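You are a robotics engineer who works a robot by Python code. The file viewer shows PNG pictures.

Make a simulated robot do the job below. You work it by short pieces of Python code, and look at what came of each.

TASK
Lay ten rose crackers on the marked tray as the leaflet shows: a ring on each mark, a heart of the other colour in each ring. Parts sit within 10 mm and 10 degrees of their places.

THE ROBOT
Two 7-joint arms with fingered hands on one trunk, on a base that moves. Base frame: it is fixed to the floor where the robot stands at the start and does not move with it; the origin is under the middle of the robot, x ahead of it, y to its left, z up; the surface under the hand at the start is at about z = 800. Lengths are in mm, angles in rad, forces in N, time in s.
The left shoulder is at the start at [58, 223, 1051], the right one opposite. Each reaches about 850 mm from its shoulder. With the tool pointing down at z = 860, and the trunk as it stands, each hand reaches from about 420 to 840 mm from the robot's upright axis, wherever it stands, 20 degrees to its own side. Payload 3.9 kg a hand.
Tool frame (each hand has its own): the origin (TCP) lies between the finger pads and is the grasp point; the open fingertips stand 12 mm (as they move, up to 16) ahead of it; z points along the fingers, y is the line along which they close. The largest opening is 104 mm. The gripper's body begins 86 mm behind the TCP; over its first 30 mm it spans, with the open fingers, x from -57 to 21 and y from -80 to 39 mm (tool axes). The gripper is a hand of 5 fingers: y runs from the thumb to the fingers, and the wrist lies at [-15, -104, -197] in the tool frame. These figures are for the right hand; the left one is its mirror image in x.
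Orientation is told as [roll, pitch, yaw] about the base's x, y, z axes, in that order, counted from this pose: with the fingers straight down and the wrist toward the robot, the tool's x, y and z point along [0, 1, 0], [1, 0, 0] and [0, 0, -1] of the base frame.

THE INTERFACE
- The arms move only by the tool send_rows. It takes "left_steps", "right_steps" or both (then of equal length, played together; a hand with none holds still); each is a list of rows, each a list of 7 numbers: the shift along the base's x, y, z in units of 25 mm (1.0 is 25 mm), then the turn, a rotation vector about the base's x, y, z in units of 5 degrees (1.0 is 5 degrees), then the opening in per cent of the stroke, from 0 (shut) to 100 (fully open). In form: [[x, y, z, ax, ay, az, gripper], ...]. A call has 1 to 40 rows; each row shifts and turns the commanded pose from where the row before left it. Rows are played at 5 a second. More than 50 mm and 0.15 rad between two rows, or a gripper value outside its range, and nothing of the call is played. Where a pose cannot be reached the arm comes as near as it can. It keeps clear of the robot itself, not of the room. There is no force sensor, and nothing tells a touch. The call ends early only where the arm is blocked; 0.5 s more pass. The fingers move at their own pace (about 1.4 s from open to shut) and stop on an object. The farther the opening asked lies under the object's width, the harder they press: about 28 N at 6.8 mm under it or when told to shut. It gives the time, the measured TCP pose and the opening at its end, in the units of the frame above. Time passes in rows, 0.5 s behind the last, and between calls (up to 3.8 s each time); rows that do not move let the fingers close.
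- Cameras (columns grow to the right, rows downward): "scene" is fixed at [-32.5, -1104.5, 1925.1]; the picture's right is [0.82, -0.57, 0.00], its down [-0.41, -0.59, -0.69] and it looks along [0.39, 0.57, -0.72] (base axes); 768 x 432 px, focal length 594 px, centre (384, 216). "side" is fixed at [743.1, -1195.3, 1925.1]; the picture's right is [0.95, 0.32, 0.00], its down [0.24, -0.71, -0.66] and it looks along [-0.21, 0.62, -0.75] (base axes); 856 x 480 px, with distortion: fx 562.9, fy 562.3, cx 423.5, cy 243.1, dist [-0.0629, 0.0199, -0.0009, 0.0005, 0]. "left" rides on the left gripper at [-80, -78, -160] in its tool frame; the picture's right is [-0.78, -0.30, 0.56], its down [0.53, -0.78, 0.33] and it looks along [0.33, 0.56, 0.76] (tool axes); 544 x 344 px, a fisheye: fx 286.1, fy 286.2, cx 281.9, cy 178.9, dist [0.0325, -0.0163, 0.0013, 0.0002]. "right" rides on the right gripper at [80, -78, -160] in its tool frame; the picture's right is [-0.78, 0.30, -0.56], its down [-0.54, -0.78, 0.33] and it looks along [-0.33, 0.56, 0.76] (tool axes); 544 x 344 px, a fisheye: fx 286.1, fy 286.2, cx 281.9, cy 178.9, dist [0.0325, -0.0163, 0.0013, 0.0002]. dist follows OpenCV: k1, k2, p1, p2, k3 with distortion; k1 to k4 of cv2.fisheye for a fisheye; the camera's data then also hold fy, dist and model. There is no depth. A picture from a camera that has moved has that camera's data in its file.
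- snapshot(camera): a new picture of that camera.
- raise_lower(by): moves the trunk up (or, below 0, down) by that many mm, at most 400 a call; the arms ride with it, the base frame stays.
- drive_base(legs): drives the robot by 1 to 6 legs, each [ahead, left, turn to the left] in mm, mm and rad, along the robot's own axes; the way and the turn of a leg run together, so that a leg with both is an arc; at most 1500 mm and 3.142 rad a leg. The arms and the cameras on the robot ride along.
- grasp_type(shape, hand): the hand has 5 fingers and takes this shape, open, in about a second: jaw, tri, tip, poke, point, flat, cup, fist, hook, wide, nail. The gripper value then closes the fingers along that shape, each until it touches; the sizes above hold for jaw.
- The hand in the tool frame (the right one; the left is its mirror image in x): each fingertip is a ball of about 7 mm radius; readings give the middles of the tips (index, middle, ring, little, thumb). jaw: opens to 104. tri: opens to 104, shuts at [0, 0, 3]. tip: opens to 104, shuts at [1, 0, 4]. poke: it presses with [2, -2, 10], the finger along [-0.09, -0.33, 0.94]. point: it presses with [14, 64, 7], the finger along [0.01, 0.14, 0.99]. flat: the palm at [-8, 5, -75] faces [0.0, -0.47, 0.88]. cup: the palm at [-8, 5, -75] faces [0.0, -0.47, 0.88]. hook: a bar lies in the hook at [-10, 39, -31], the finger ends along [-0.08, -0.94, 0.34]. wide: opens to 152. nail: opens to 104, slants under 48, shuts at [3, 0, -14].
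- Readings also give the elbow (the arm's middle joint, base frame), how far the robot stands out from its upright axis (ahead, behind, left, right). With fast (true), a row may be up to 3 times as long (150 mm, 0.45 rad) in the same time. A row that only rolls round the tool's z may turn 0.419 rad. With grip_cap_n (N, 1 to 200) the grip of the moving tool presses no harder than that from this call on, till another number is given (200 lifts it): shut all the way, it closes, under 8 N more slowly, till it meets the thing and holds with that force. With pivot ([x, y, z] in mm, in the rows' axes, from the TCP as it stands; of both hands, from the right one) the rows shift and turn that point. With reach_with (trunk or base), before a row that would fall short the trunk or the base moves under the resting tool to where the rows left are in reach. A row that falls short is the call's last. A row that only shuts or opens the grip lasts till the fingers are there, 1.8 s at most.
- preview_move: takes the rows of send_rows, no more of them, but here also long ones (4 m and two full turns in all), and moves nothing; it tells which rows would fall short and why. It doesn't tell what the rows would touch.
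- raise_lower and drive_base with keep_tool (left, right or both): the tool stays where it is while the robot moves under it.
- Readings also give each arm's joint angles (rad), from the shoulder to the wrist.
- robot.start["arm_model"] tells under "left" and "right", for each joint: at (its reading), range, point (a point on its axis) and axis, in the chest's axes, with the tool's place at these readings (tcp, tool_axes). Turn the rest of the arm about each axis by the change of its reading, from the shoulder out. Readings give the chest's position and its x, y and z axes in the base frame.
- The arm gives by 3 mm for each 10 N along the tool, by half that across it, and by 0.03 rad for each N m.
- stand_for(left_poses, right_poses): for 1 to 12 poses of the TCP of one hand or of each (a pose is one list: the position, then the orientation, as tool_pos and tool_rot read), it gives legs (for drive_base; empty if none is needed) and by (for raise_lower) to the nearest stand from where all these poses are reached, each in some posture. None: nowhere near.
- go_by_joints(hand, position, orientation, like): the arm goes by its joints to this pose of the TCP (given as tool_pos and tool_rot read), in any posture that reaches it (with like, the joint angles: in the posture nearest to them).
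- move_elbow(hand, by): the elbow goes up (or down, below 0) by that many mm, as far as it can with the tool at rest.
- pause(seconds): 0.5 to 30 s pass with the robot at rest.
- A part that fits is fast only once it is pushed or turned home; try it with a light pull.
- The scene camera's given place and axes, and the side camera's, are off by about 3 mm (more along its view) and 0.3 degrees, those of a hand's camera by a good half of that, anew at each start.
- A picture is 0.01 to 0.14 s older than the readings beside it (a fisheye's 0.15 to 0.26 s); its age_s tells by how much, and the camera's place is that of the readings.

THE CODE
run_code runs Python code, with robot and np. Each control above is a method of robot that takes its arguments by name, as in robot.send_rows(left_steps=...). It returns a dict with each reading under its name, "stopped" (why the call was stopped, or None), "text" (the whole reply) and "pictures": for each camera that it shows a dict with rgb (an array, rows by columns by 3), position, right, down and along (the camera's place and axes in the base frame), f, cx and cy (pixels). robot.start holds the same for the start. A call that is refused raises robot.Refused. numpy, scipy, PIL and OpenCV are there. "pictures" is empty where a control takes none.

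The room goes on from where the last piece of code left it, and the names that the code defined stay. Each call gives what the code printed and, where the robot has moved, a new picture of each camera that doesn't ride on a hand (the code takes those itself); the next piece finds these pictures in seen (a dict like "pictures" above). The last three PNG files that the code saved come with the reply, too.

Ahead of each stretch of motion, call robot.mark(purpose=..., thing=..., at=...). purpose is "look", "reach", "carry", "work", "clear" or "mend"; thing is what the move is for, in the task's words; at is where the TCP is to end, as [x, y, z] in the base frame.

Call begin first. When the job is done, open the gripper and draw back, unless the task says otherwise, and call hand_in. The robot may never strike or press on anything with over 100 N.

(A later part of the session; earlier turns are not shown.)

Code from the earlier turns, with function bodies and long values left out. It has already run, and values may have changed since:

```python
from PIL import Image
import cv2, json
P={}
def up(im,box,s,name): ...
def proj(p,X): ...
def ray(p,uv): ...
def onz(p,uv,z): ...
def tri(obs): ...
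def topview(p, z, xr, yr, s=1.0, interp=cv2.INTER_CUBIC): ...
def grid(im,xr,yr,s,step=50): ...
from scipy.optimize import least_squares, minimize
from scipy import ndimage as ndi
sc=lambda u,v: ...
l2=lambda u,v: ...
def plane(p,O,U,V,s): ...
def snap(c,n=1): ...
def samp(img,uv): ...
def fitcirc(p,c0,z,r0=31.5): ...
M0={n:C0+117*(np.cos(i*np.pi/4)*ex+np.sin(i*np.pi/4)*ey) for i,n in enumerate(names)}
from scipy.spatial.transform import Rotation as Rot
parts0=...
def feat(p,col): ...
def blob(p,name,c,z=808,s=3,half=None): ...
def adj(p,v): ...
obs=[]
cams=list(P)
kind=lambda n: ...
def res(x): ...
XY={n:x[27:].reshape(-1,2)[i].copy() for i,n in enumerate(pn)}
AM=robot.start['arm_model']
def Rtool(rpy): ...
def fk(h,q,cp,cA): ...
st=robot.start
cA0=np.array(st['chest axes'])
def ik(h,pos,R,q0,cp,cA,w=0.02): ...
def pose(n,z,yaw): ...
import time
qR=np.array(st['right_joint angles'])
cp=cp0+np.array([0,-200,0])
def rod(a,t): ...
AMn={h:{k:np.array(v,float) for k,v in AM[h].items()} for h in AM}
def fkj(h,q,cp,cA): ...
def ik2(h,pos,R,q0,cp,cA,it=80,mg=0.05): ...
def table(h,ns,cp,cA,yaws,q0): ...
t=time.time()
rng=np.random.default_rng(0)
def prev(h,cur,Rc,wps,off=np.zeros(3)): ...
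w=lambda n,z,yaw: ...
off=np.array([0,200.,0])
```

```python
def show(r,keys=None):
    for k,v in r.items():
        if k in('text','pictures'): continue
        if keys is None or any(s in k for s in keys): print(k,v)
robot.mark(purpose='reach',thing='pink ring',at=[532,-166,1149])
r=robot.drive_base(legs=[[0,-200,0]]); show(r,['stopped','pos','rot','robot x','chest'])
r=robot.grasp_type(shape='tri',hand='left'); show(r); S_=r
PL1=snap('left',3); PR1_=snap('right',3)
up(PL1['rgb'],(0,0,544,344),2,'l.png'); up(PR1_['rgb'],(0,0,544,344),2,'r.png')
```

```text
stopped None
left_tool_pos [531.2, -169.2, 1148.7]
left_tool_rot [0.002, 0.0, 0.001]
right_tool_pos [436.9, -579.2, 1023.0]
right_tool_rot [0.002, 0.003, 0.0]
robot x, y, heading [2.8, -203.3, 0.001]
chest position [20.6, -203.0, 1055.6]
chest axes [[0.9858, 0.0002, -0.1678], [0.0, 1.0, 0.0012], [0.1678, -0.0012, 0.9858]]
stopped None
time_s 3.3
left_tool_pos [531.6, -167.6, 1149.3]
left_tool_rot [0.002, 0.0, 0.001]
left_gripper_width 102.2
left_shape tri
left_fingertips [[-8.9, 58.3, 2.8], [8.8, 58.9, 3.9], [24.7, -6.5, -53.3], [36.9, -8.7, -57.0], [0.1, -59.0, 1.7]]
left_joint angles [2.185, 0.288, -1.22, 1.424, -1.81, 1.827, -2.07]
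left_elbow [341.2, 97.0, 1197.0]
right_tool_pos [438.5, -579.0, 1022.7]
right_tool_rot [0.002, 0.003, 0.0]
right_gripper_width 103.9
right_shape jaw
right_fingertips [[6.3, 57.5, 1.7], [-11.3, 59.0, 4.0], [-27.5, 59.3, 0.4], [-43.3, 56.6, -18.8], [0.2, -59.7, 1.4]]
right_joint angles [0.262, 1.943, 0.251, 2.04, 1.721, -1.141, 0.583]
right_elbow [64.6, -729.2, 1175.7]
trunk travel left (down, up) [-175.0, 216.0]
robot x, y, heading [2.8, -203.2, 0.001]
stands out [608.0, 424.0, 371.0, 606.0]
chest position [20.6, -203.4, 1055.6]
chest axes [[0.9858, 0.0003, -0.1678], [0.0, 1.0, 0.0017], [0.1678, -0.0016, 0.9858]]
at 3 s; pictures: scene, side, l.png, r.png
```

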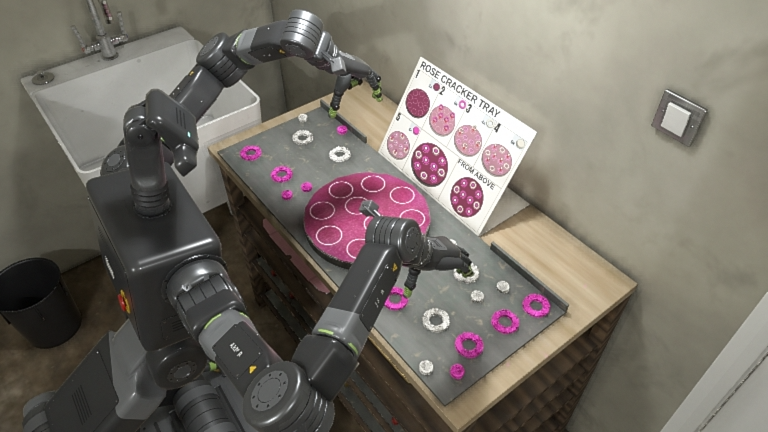

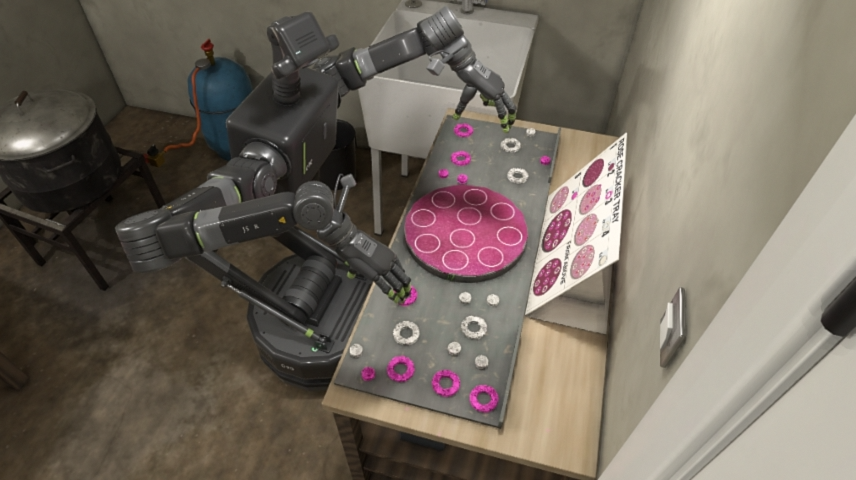

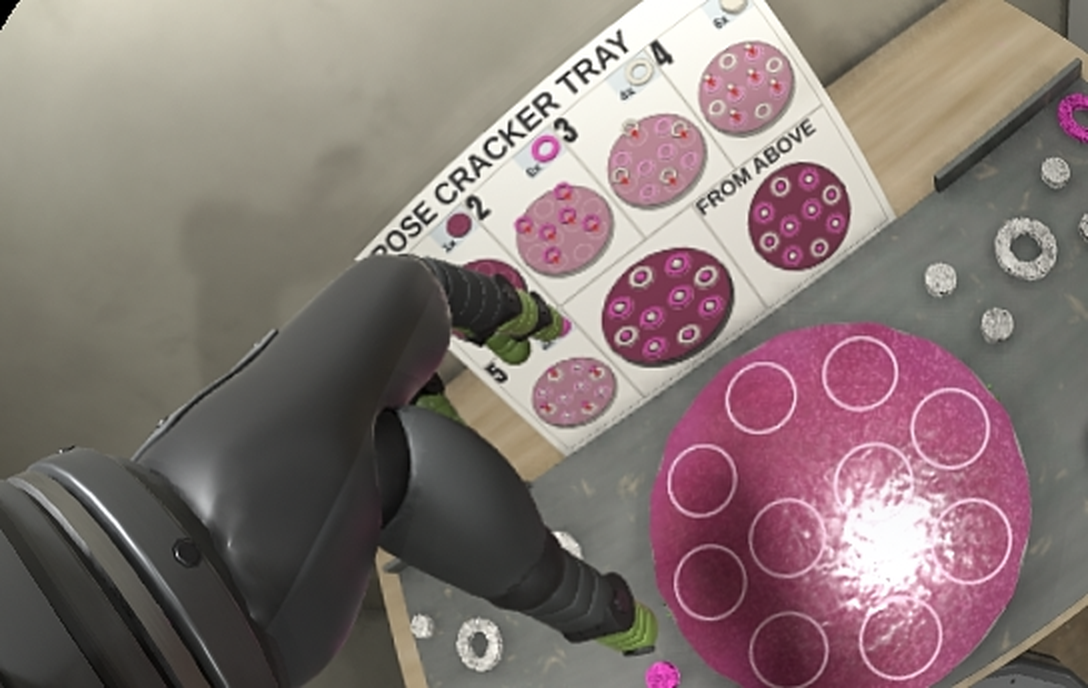

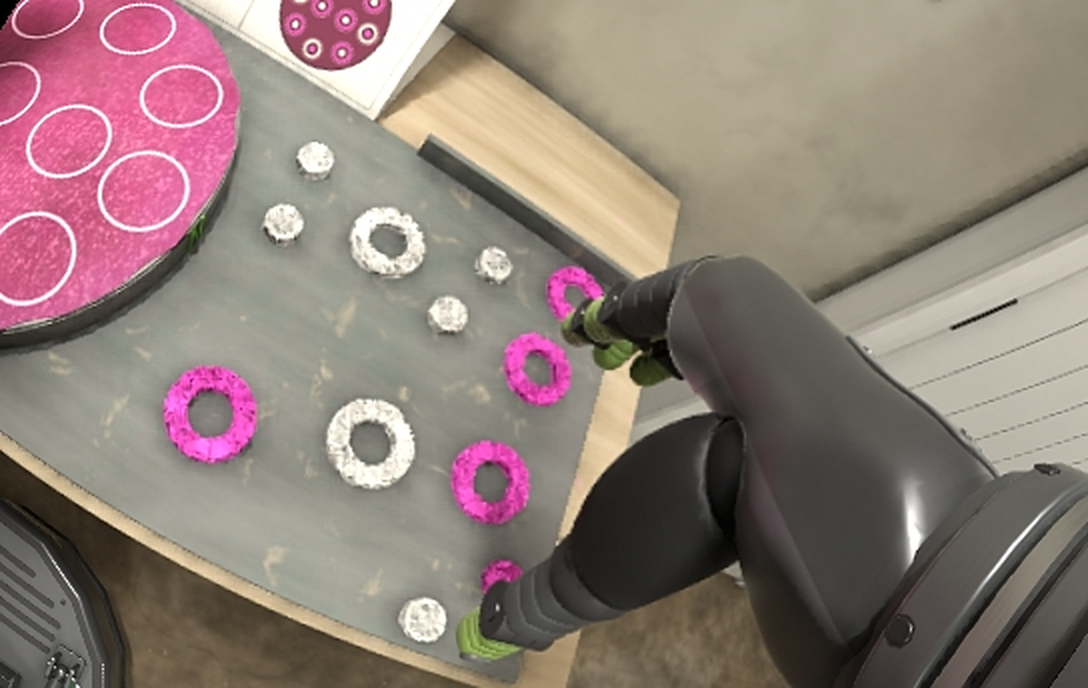

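```python
def adjl(p,v,w=np.zeros(6)):
    A=np.stack([p['right'],p['down'],p['along']],1); u,s,vt=np.linalg.svd(A); A=u@vt
    A2=cv2.Rodrigues(np.array(w[3:],float))[0]@A@cv2.Rodrigues(np.array(v[3:],float))[0]; q=dict(p); q['position']=p['position']+A@v[:3]+w[:3]
    q['right'],q['down'],q['along']=A2.T; return q
PICS=[(c,P[c]) for c in cams]; OBS=[(n,cams.index(c),uv,s) for n,c,uv,s in obs]
CA={c:np.zeros(6) for c in cams}; ZS=np.array([838.5,815,818.8])
def addpic(c,p,marks='',parts='',verbose=True):
    PICS.append((c,p)); i=len(PICS)-1; q=adjl(p,CA[c])
    for n in marks.split():
        v,qq=fitcirc(q,XY[n],ZS[0],31.1)
        if verbose: print(n,np.round(v[:2]-XY[n],1),round(v[2],2),round(qq))
        if qq>25 and 30.4<v[2]<31.9: OBS.append((n,i,proj(q,[v[0],v[1],ZS[0]]),0.25))
    for n in parts.split():
        z=ZS[kind(n)]; b=blob(q,n,XY[n],z)
        if b is None: print(n,'out'); continue
        if verbose: print(n,np.round(b[0]-XY[n],1),np.round(b[1],1),round(b[2],1))
        OBS.append((n,i,proj(q,[*b[0],z]),0.4 if n[0]=='P' else 0.7))
def bundle():
    global ZS,PW
    pn=sorted({o[0] for o in OBS}); K=len(PICS)
    by=[[o for o in OBS if o[1]==i] for i in range(K)]
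    by=[(np.array([pn.index(o[0]) for o in b]),np.array([kind(o[0]) for o in b]),np.array([o[2] for o in b]),np.array([o[3] for o in b])) for b in by]
    def res(x):
        zs=x[24:27]; W=x[27:27+6*K].reshape(K,6); xy=x[27+6*K:].reshape(-1,2); r=[]
        for i,(c,p) in enumerate(PICS):
            j=cams.index(c); q=adjl(p,x[6*j:6*j+6],W[i]); a,k,uv,s=by[i]
            if len(a): r.append(((proj(q,np.c_[xy[a],zs[k]])-uv)/s[:,None]).ravel())
            r.append(W[i,:3]/(0.6 if j>1 else .01)); r.append(W[i,3:]/(0.0012 if j>1 else 1e-5))
        for i,c in enumerate(cams):
            k=1 if i<2 else .55
            r.append(x[6*i:6*i+3]/(3*k)); r.append(x[6*i+3:6*i+6]/(np.radians(.3)*k))
        return np.concatenate(r)
    x0=np.r_[np.concatenate([CA[c] for c in cams]),ZS,np.zeros(6*K),np.array([XY[n] for n in pn]).ravel()]
    S=least_squares(res,x0,loss='soft_l1',x_scale='jac',max_nfev=25); x=S.x
    sd=np.sqrt(np.diag(np.linalg.inv(S.jac.T@S.jac)))
    ZS=x[24:27].copy(); PW=x[27:27+6*K].reshape(K,6)
    print('z',np.round(ZS,1),np.round(sd[24:27],1),'rms',round(np.sqrt((S.fun**2).mean()),2))
    for i,c in enumerate(cams):
        CA[c]=x[6*i:6*i+6].copy(); print(c,np.round(CA[c][:3],1),np.round(np.degrees(CA[c][3:]),2),np.round(sd[6*i:6*i+3],1))
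    for i,n in enumerate(pn): XY[n]=x[27+6*K:].reshape(-1,2)[i].copy()
bundle()
addpic('left',PL1,'N NW W SW S SE E NE IW','WR1 WR4 WH2 WH3 WH5')
addpic('right',PR1_,'E NE IE','PR3 PR4 PR5 WR3 WR4 WH2 WH3 WH4 WH5')
addpic('scene',snap('scene',4),'N NW W SW NE','PH2 PH3 WR1 WR2 WH1')
addpic('side',snap('side',4),'S SW','WR1')
bundle()
def cam(i): return adjl(PICS[i][1],CA[PICS[i][0]],PW[i])
def planez(pa,pb,xr,yr,zs):
    out=[]
    for z in zs:
        ims=[]
        for p in(pa,pb):
            g=topview(p,z,xr,yr,1.5).astype(float); g=g[...,0]-g[...,2]*0.8
            g=ndi.gaussian_filter(g,1.5)-ndi.gaussian_filter(g,12); ims.append((g-g.mean())/g.std())
        out.append((ims[0]*ims[1]).mean())
    i=np.argmax(out); return zs[i],round(out[i],2)
zs=np.arange(795,820,.5)
print('mat',planez(cam(3),cam(5),(490,560),(-500,-390),zs),planez(cam(3),cam(5),(360,400),(-420,-320),zs),planez(cam(2),cam(3),(520,690),(-30,20),zs),planez(cam(4),cam(5),(490,560),(-470,-390),zs))
print({n:np.round(v,1).tolist() for n,v in XY.items()})
```

```text
z [838.1 814.9 818.4] [2.1 2.3 2.3] rms 0.33
scene [-0.2  0.4 -2. ] [ 0.14 -0.14  0.3 ] [2.6 2.6 2.8]
side [ 0.4 -1.5  1.3] [-0.08  0.1   0.09] [2.6 2.7 2.8]
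left [ 0.1  0.6 -0.7] [0.02 0.11 0.02] [1.5 1.5 1.6]
right [ 0.3 -0.7  1.6] [-0.04  0.05 -0.23] [1.4 1.5 1.7]
N [-0.  -0.9] 31.1 58
NW [-0.  -0.8] 31.05 52
W [-0.2 -0.6] 31.13 44
SW [-0.3 -0.6] 31.16 36
S [-0.6 -0.8] 30.99 49
SE [-0.6 -0.8] 31.06 44
E [-0.3 -1.1] 30.98 53
NE [-0.3 -1. ] 30.96 56
IW [-0.2 -0.8] 31.02 38
WR1 [ 0.2 -1.7] [61.  68.6] 28.4
WR4 [-0.7 -2.4] [60.9 62.9] 30.4
WH2 [-1.2 -1.8] [30. 32.] 0.0
WH3 [-0.5 -1.4] [28.8 30.7] 0.0
WH5 [-1.1 -0.5] [29.5 36.3] 4.9
E [0.1 0.3] 30.94 74
NE [0.1 0.1] 30.93 71
IE [0.  0.1] 30.9 75
PR3 [0.6 1. ] [60.  61.3] 30.2
PR4 [0.4 0.7] [59.8 64. ] 29.4
PR5 [0.3 1. ] [60.7 64.1] 27.9
WR3 [ 0.5 -0.4] [60.8 60.9] 31.3
WR4 [ 1.2 -0.3] [59.9 62.9] 31.3
WH2 [1.  0.3] [29.2 31.4] 0.0
WH3 [1.  0.9] [28.7 30.6] 0.0
WH4 [ 1.5 -0.5] [28.6 32.1] 0.0
WH5 [0.5 0.6] [30.1 35.3] 0.0
N [-0.6 -0.6] 30.97 54
NW [-0.4 -0.2] 30.77 53
W [ 0.2 -0.1] 30.79 42
SW [ 0.4 -0.1] 30.89 34
NE [ 0.2 -0.2] 30.85 36
PH2 [-0.2 -0.2] [30.4 37.4] 0.0
PH3 [-0.  -1.4] [29.4 37.3] 0.0
WR1 [ 1.4 -0.1] [61.5 68.6] 25.9
WR2 [-0.6 -0.6] [62.3 69.5] 24.5
WH1 [ 1.6 -0.5] [29.6 46.5] 0.0
S [0.  0.8] 30.98 37
SW [0.  0.5] 30.75 21
WR1 [-0.1  0.4] [62.3 68.7] 28.2
z [838.2 815.  818.7] [1.8 1.9 1.9] rms 0.33
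scene [-0.4  0.3 -2.6] [ 0.14 -0.13  0.3 ] [2.5 2.4 2.7]
side [ 0.3 -1.7  1.2] [-0.09  0.11  0.09] [2.5 2.7 2.6]
left [ 0.1  0.9 -0.3] [ 0.04  0.09 -0.02] [1.4 1.6 1.4]
right [ 0.6 -0.7  1.5] [-0.07  0.04 -0.21] [1.4 1.4 1.5]
mat (np.float64(810.0), np.float64(0.92)) (np.float64(811.0), np.float64(0.21)) (np.float64(812.0), np.float64(0.67)) (np.float64(805.5), np.float64(0.26))
{'E': [531.2, -326.3], 'IE': [527.3, -251.3], 'IW': [523.0, -169.6], 'N': [641.0, -204.1], 'NE': [611.6, -288.1], 'NW': [602.9, -124.0], 'PH1': [671.0, 146.1], 'PH2': [458.9, -12.2], 'PH3': [400.7, -8.6], 'PH4': [439.2, -678.0], 'PR1': [399.1, 209.1], 'PR2': [429.2, 76.6], 'PR3': [441.5, -452.0], 'PR4': [501.7, -642.3], 'PR5': [605.8, -643.0], 'PR6': [693.0, -651.4], 'S': [409.1, -216.5], 'SE': [447.5, -296.7], 'SW': [438.9, -132.8], 'W': [519.1, -94.4], 'WH1': [602.8, 268.0], 'WH2': [649.3, -399.7], 'WH3': [584.5, -415.5], 'WH4': [599.4, -556.1], 'WH5': [665.8, -569.2], 'WH6': [391.7, -632.8], 'WR2': [607.6, 56.9], 'WR3': [482.3, -551.8], 'WR4': [625.7, -486.3], 'WR1': [557.6, 187.2]}
at 3 s; pictures: none, as the robot has not moved
```

```python
ZM=810.; ZT=838.2
CMD={'left':dict(p=np.array([531.5,-168.0,1149.0]),yaw=0.,g=100.),'right':dict(p=np.array([438.,-579.,1022.8]),yaw=0.,g=100.)}
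TIPS={'left':[],'right':[]}
def dense(pts,rad=30):
    pts=[np.array(p,float) for p in pts]; out=[pts[0]]
    for i in range(1,len(pts)-1):
        a,b,c=pts[i-1],pts[i],pts[i+1]; la=np.linalg.norm(b-a); lc=np.linalg.norm(c-b)
        ra=min(rad,la*(0.6 if i==1 else .5)); rc=min(rad*1.5,lc*(0.6 if i==len(pts)-2 else .5))
        s=b+(a-b)/la*ra; e=b+(c-b)/lc*rc
        for t in np.linspace(0,1,12): out.append((1-t)**2*s+2*t*(1-t)*b+t*t*e)
    out.append(pts[-1]); out=np.array(out)
    return out,np.r_[0,np.cumsum(np.linalg.norm(np.diff(out,axis=0),axis=1))]
def profile(L,vmax,acc,nmin=1):
    for n in range(nmin,60):
        i=np.arange(n); v=np.minimum(vmax,np.minimum((i+.7)*acc,(n-i-.3)*acc))
        if v.sum()>=L: return np.cumsum(v)/v.sum()
def plan(h,pts,yaw=None,g=None,vmax=45,acc=13,rad=30,nmin=1,gfrom=0.3,yfrom=0.08):
    c=CMD[h]; yaw=c['yaw'] if yaw is None else yaw; g=c['g'] if g is None else g
    D,s=dense([c['p']]+list(pts),rad)
    while True:
        f=profile(s[-1],vmax,acc,nmin)
        fy=np.clip((f-yfrom)/(1-yfrom),0,1); Y=c['yaw']+(yaw-c['yaw'])*fy
        if np.abs(np.diff(np.r_[c['yaw'],Y])).max()<8.2: break
        nmin=len(f)+1
    Pp=np.stack([np.interp(f*s[-1],s,D[:,k]) for k in range(3)],1)
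    G=np.where(f>=gfrom,g,c['g'])
    return [(Pp[i],Y[i],G[i]) for i in range(len(f))]
def torows(h,seq):
    p=CMD[h]['p']; y=CMD[h]['yaw']; rows=[]
    for P_,Y_,G_ in seq:
        rows.append([float(v) for v in [*((P_-p)/25),0,0,(Y_-y)/5,G_]]); p=P_; y=Y_
    return rows
def play(seqs,quiet=False,**kw):
    global S_
    n=max(len(s) for s in seqs.values()); a={}
    for h,s in seqs.items():
        s=list(s)+[s[-1]]*(n-len(s)); a[h+'_steps']=torows(h,s)
    r=robot.send_rows(**a,**kw); S_=r
    for h,s in seqs.items():
        CMD[h]=dict(p=np.array(s[-1][0]),yaw=float(s[-1][1]),g=float(s[-1][2]))
        ft=np.array(r[h+'_fingertips']); TIPS[h].append((r[h+'_shape'],r[h+'_gripper_width'],ft))
        if not quiet: print(h,n,'rows t',r['time_s'],'pos',r[h+'_tool_pos'],'err',np.round(r[h+'_tool_pos']-CMD[h]['p'],1),'rot',r[h+'_tool_rot'],'w',r[h+'_gripper_width'],'tips',ft[[0,1,4]].tolist(),'elbow',np.round(r[h+'_elbow']))
    if r['stopped']: print('STOPPED',r['stopped']); raise RuntimeError(r['stopped'])
    return r
def mark(purpose,thing,at): robot.mark(purpose=purpose,thing=thing,at=[round(float(v),1) for v in at])
t=np.r_[XY['PR2'],858]
mark('reach','pink ring',np.r_[XY['PR2'],822])
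r=play({'left':plan('left',[t+[0,0,50],t],yaw=0,g=74)})
print(r['left_joint angles'],r['chest position'])
p=snap('left',3); up(p['rgb'],(0,0,544,344),2,'l.png')
```

```text
left 13 rows t 6.9 pos [429.3, 76.0, 859.9] err [ 0.1 -0.6  1.9] rot [0.002, 0.0, 0.001] w 77.3 tips [[-9.4, 44.6, 4.5], [8.8, 44.4, 3.7], [-0.4, -46.3, 3.0]] elbow [ 151.  336. 1053.]
[1.758, 1.356, -1.555, 2.368, -2.11, 1.265, -2.044] [19.1, -200.9, 1055.0]
at 7 s; pictures: scene, side, l.png
```

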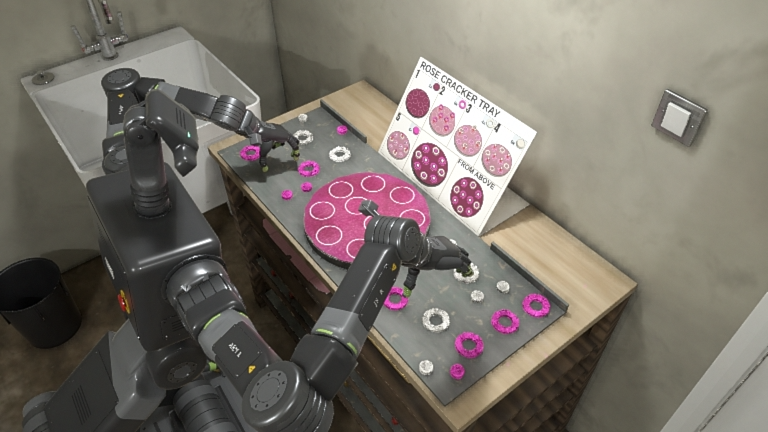

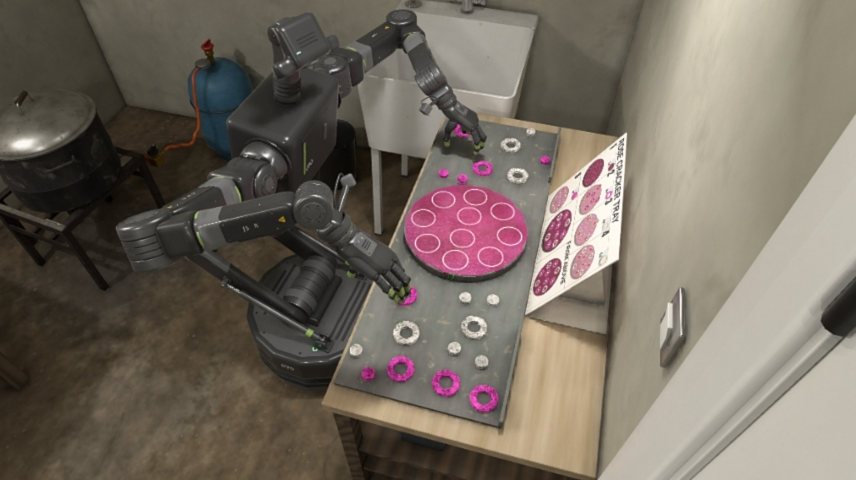

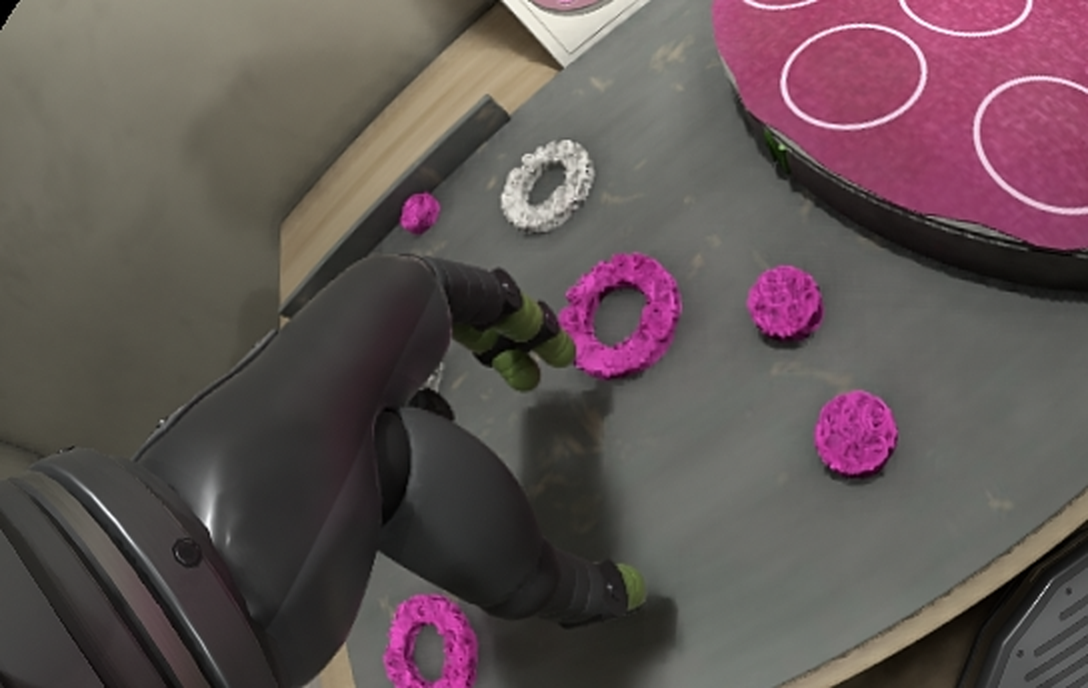

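```python
PL2=p
q=adjl(p,CA['left']); print(onz(q,[620/2,314/2],815))
sc1=snap('scene',4); sd1=snap('side',4)
c0=onz(q,[620/2,314/2],815)[0,:2]
for c,pp in [('left',p),('scene',sc1),('side',sd1)]:
    print(c,blob(adjl(pp,CA[c]),'PR2',c0,815))
def checkall(names,cs=('scene','side')):
    ps={c:adjl(snap(c,2),CA[c]) for c in cs}
    for n in names:
        s=n
        for c in cs:
            b=blob(ps[c],n,XY[n],ZS[kind(n)])
            s+=f' {c} {np.round(b[0]-XY[n],1)} {np.round(b[1])}' if b is not None else ' none'
        print(s)
checkall([n for n in parts0 if n!='PR2'])
xr=(330,720); yr=(-200,300)
Image.fromarray(grid(topview(q,815,xr,yr,2.4),xr,yr,2.4)).save('a.png')
up(p['rgb'],(250,110,460,250),6,'b.png')
```

```text
[[501.07842491  52.10544289 815.        ]]
left (array([503.0083766 ,  52.61648318]), array([58.33790561, 64.39426319]), np.float64(29.166170248142194))
scene (array([502.5960356,  52.4005096]), array([60.70137604, 67.68284471]), np.float64(22.723762252769053))
side (array([502.51873809,  53.05362578]), array([60.45192802, 67.89851214]), np.float64(22.695729364257858))
PR1 scene [-0.7  1.5] [59. 70.] side [ -8.2 -10.9] [37. 76.]
PR3 scene [ 0.3 -2.7] [50. 66.] side [17.4 -3. ] [29. 69.]
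PR4 scene [0.2 0. ] [61. 63.] side [0.4 0. ] [60. 63.]
PR5 scene [-0.1 -0. ] [61. 63.] side [ 0.5 -0.4] [61. 62.]
PR6 scene [0.4 0.3] [60. 65.] side [-0.1 -0.3] [60. 63.]
WR1 scene [6.4 1.1] [54. 80.] side [-0.5  0.9] [62. 69.]
WR2 scene [-0.5 -0.3] [62. 70.] side [-0.3  1. ] [63. 67.]
WR3 scene [1.3 0.8] [61. 61.] side [-0.4  0.8] [61. 62.]
WR4 scene [-0.3 -7.6] [52. 81.] side [-0.   0.9] [60. 61.]
WH1 scene [-3.2  6.3] [39. 57.] side [-4.3  8.4] [34. 55.]
WH2 scene [17.6  2.4] [26. 63.] side [-0.9  1.1] [31. 31.]
WH3 scene [ 20.9 -15. ] [16. 23.] side [-1.   1.5] [30. 31.]
WH4 scene [0.5 0.7] [30. 32.] side [-0.6  0.5] [30. 31.]
WH5 scene [1.2 0. ] [30. 32.] side [-0.3  0.3] [30. 31.]
WH6 scene [ 0.2 -0.3] [30. 34.] side [-0.3  0.7] [30. 32.]
PH1 scene [-0.8 -0.9] [31. 43.] side [0.6 0.2] [30. 41.]
PH2 scene [-0.3 -0.1] [30. 37.] side [ 2.6 -4.4] [30. 53.]
PH3 scene [-0.3 -1.1] [29. 38.] side [ 0.1 -0.3] [30. 38.]
PH4 scene [-0.5 -0.5] [29. 35.] side [ 0.9 -1.1] [30. 33.]
at 7 s; pictures: a.png, b.png
```

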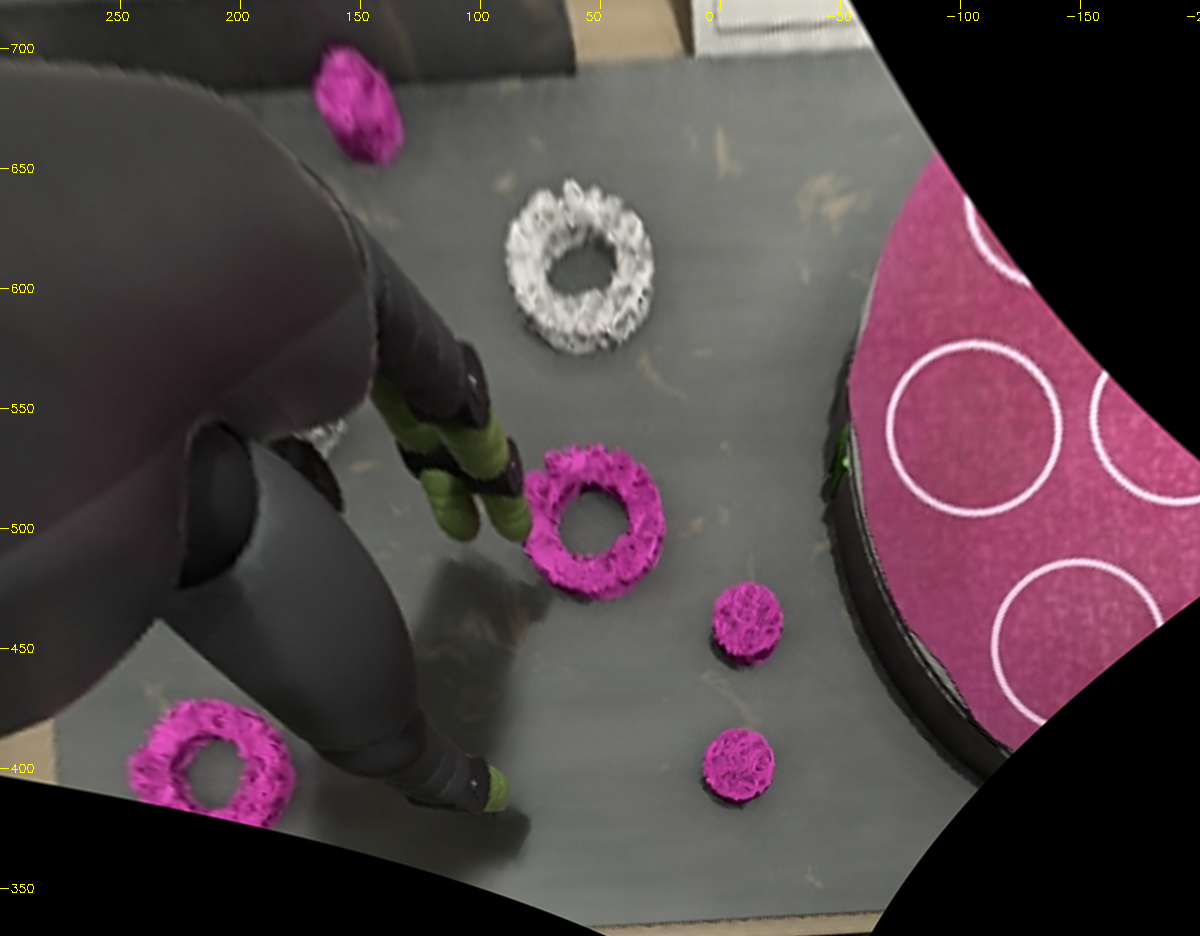

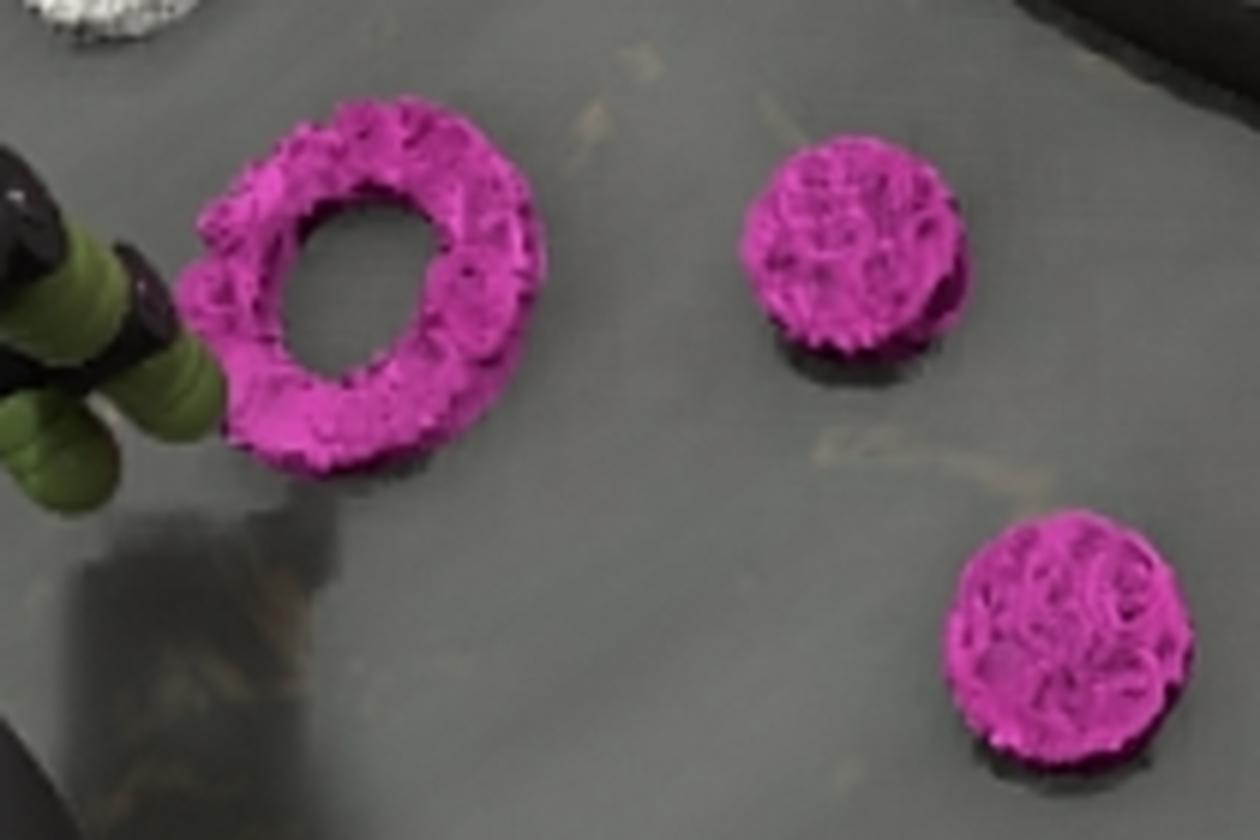

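```python
OBS=[o for o in OBS if o[0]!='PR2']; XY['PR2']=np.array([502.7,52.6])
addpic('left',PL2,'W SW','PH2 PH3 WR2')
t=np.r_[XY['PR2']+[0.7,0.4],820.5]
mark('reach','pink ring',t)
r=play({'left':plan('left',[np.r_[t[:2],858],t],vmax=25,acc=9,rad=15)})
p=snap('left',3); up(p['rgb'],(150,80,450,344),4,'l.png'); PL3=p
print(blob(adjl(p,CA['left']),'PR2',XY['PR2'],815))
```

```text
W [0.7 0.3] 31.18 83
SW [0.5 0.1] 31.11 50
PH2 [0.3 0.8] [28.7 32.3] 0.0
PH3 [-0.1  0.9] [29.3 29.5] 0.0
WR2 [2.5 1.5] [60.1 68.1] 29.5
left 7 rows t 8.8 pos [502.6, 54.4, 821.9] err [-0.8  1.4  1.4] rot [0.0, 0.0, 0.001] w 77.3 tips [[-9.4, 44.6, 4.5], [8.8, 44.4, 3.7], [-0.4, -46.3, 3.0]] elbow [ 212.  311. 1035.]
(array([502.31358776,  49.28030074]), array([58.09439903, 60.12321908]), np.float64(30.123004203010574))
at 9 s; pictures: scene, side, l.png
```

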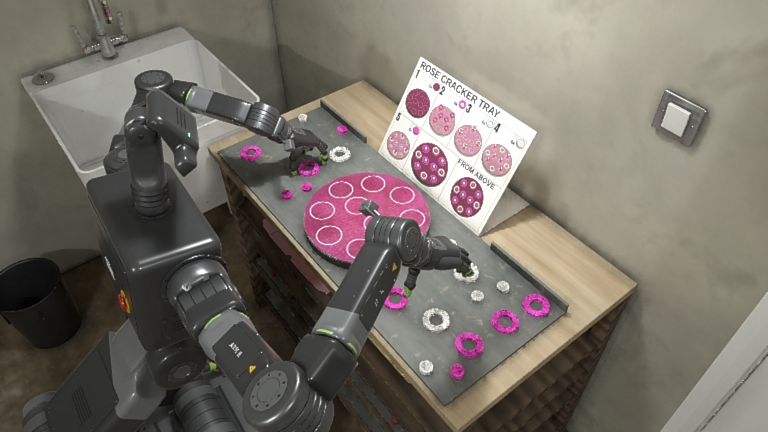

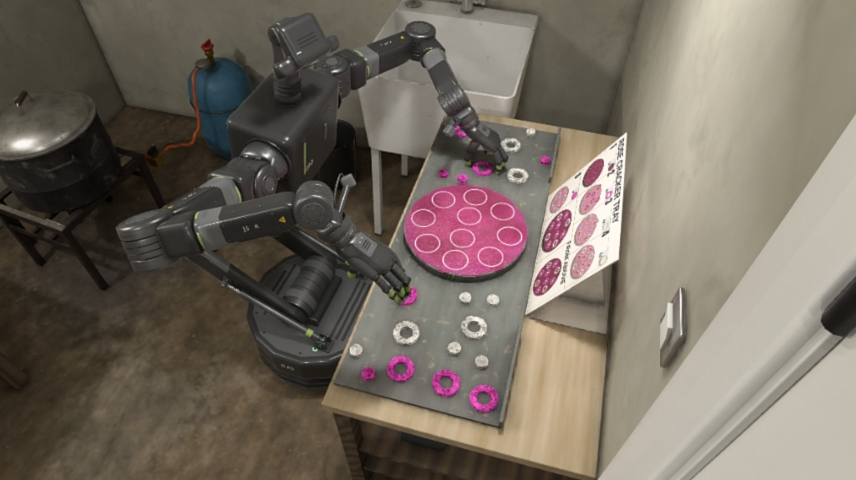

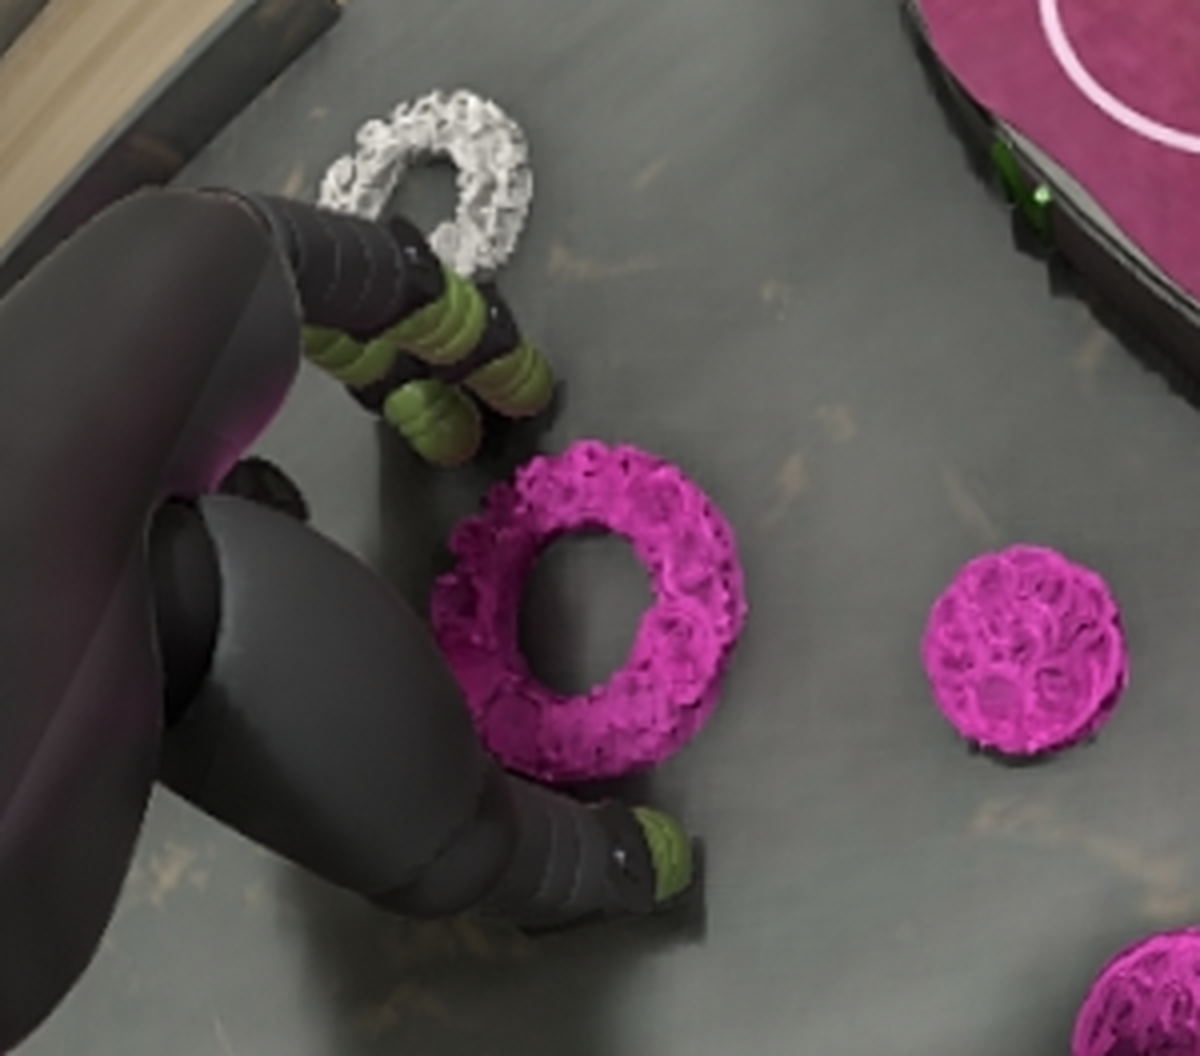

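```python
def tipsworld(h,r=None):
    r=r or S_; return np.array(r[h+'_tool_pos'])+np.array(r[h+'_fingertips'])@Rtool(r[h+'_tool_rot']).T
def overlay(p,c,h,box,s,name,circles=()):
    q=adjl(p,CA[c]); im=np.array(Image.fromarray(p['rgb']).crop(box).resize(((box[2]-box[0])*s,(box[3]-box[1])*s),Image.LANCZOS))
    f=lambda X:((proj(q,X)+.5-np.array(box[:2]))*s-.5)
    if h:
        for T in tipsworld(h)[[0,1,4]]:
            u=f(T); rr=7/np.linalg.norm(T-q['position'])*q['f']*s
            cv2.circle(im,tuple(int(v) for v in u),int(rr),(0,255,255),1)
    a=np.linspace(0,2*np.pi,80)
    for (x,y,z,rad,col) in circles:
        cv2.polylines(im,[f(np.c_[x+rad*np.cos(a),y+rad*np.sin(a),np.full_like(a,z)]).round().astype(np.int32)],True,col,1,cv2.LINE_AA)
    Image.fromarray(im).save(name); return im
overlay(PL3,'left','left',(220,140,400,320),6,'a.png',[(*XY['PR2'],810,30,(255,255,0)),(*XY['PR2'],821,30,(0,255,0))])
def grip(h,g,**kw):
    c=CMD[h]; return play({h:[(c['p'],c['yaw'],g)]},**kw)
r=grip('left',0,grip_cap_n=5)
p=snap('left',3); overlay(p,'left','left',(220,140,400,320),6,'b.png')
```

```text
left 1 rows t 10.4 pos [502.5, 54.5, 822.3] err [-0.9  1.5  1.8] rot [0.002, 0.0, 0.001] w 51.6 tips [[-9.1, 30.5, 4.8], [9.4, 30.0, 3.6], [-0.4, -36.5, 2.7]] elbow [ 212.  311. 1035.]
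at 10 s; pictures: scene, side, a.png, b.png
```

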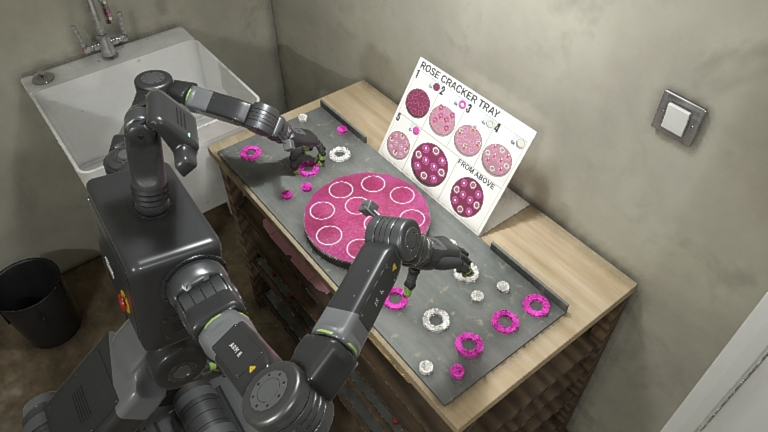

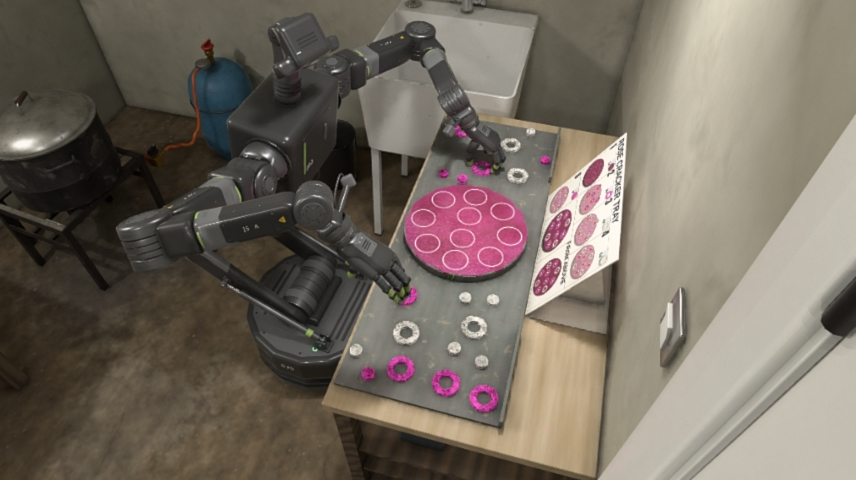

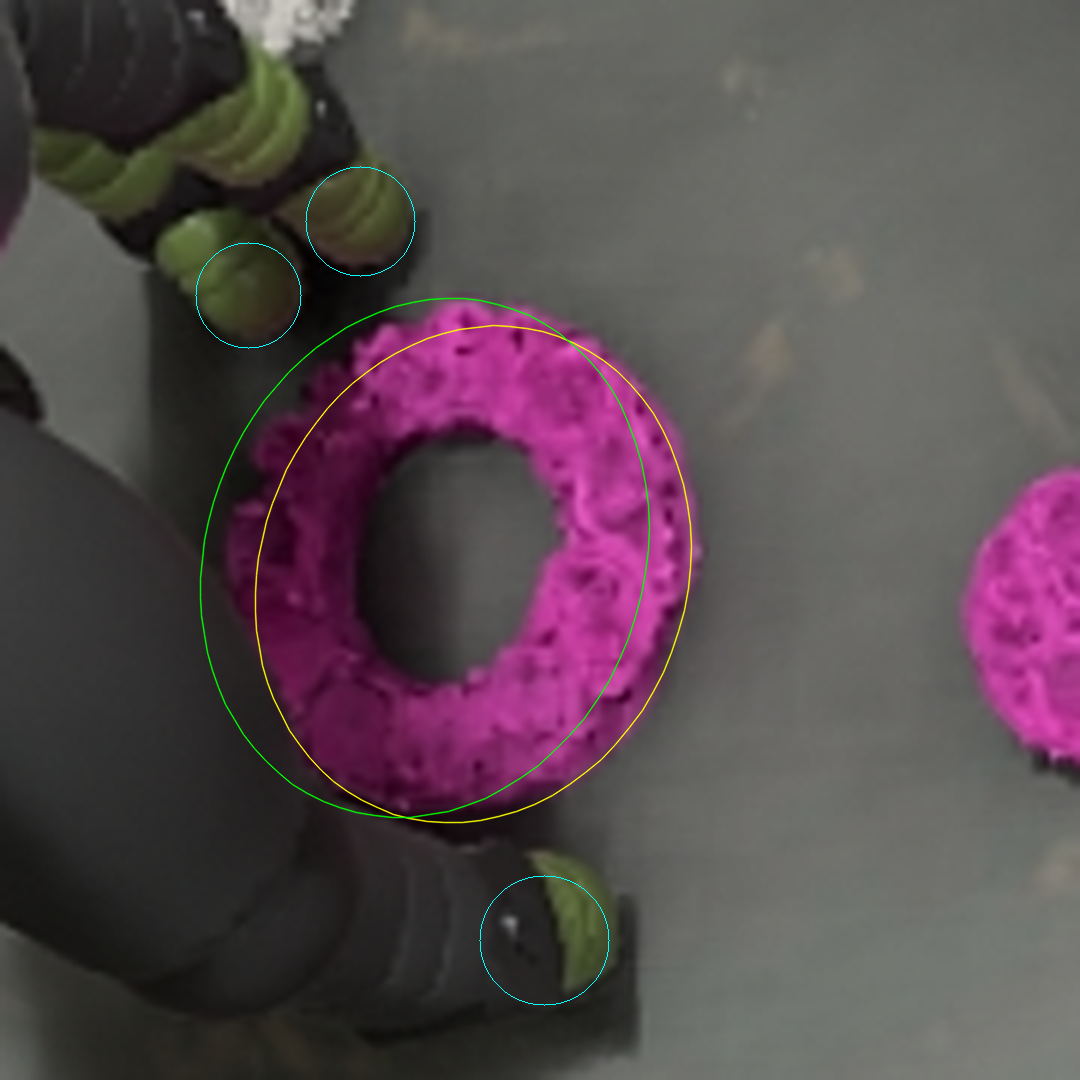

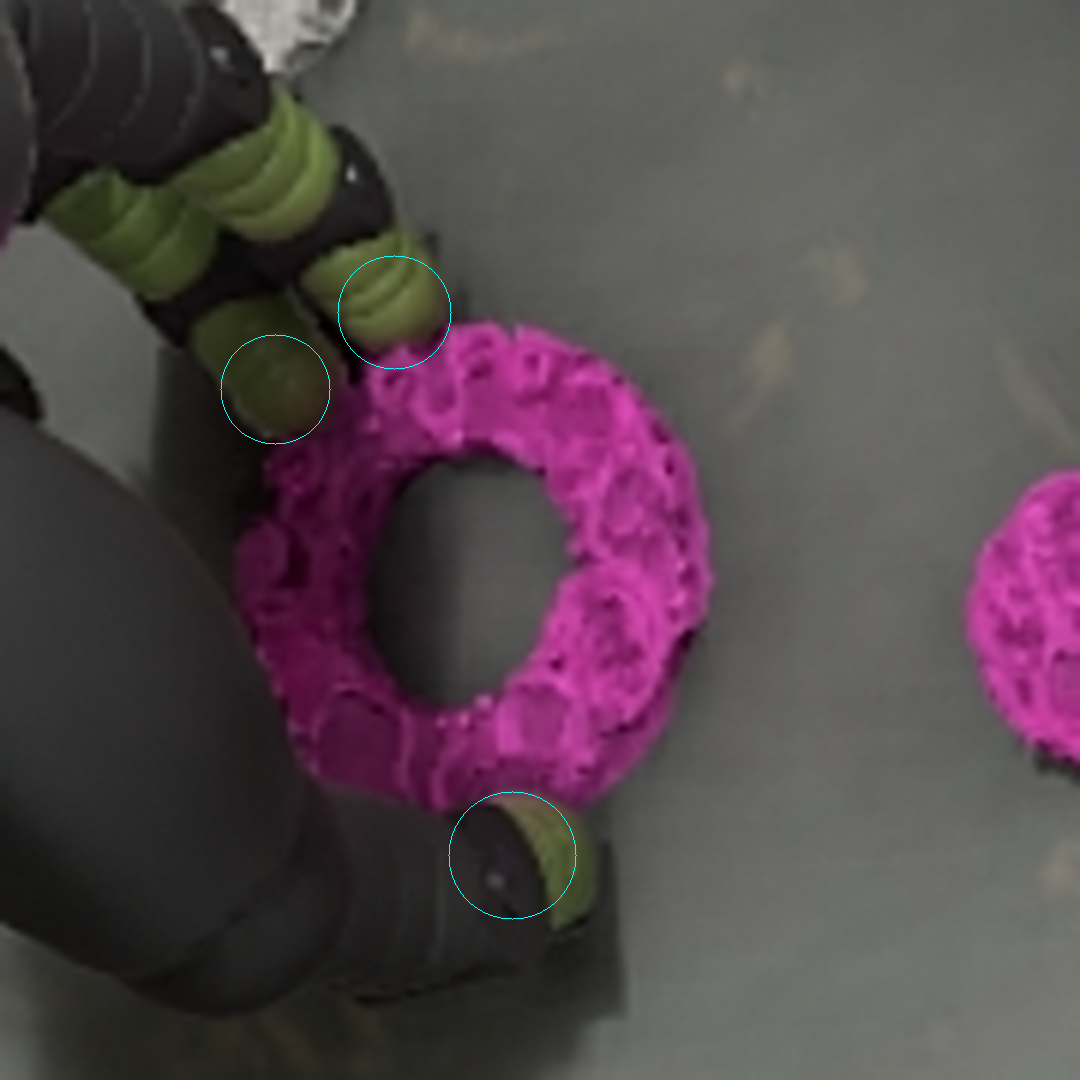

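```python
def circ3(h,r=None):
    T=np.array((r or S_)[h+'_fingertips'])[[0,1,4]][:,:2]
    A=2*(T[1:]-T[0]); b=(T[1:]**2).sum(1)-(T[0]**2).sum(); c=np.linalg.solve(A,b); return c,np.linalg.norm(T[0]-c)
print(circ3('left'))
c=CMD['left']['p']; t=np.r_[XY['NW']+[3,-1],848.5]
mark('carry','pink ring',t)
r=play({'left':plan('left',[np.r_[c[:2],878],np.r_[t[:2],878],np.r_[t[:2],864]],yaw=0,vmax=40,acc=10,rad=25)})
p=snap('left',3); PL4=p; overlay(p,'left','left',(180,60,460,320),4,'a.png',[(*XY['NW'],ZT,31,(255,255,0))])
up(p['rgb'],(0,0,544,344),2,'l.png')
```

```text
(array([-0.73455653, -2.47859167]), np.float64(34.0230532565136))
left 11 rows t 13.6 pos [606.2, -125.4, 866.0] err [ 0.3 -0.4  2. ] rot [0.002, 0.0, 0.001] w 50.4 tips [[-8.9, 29.5, 5.1], [7.7, 29.6, 4.1], [-0.4, -36.5, 2.7]] elbow [ 356.  160. 1053.]
at 14 s; pictures: scene, side, a.png, l.png
```

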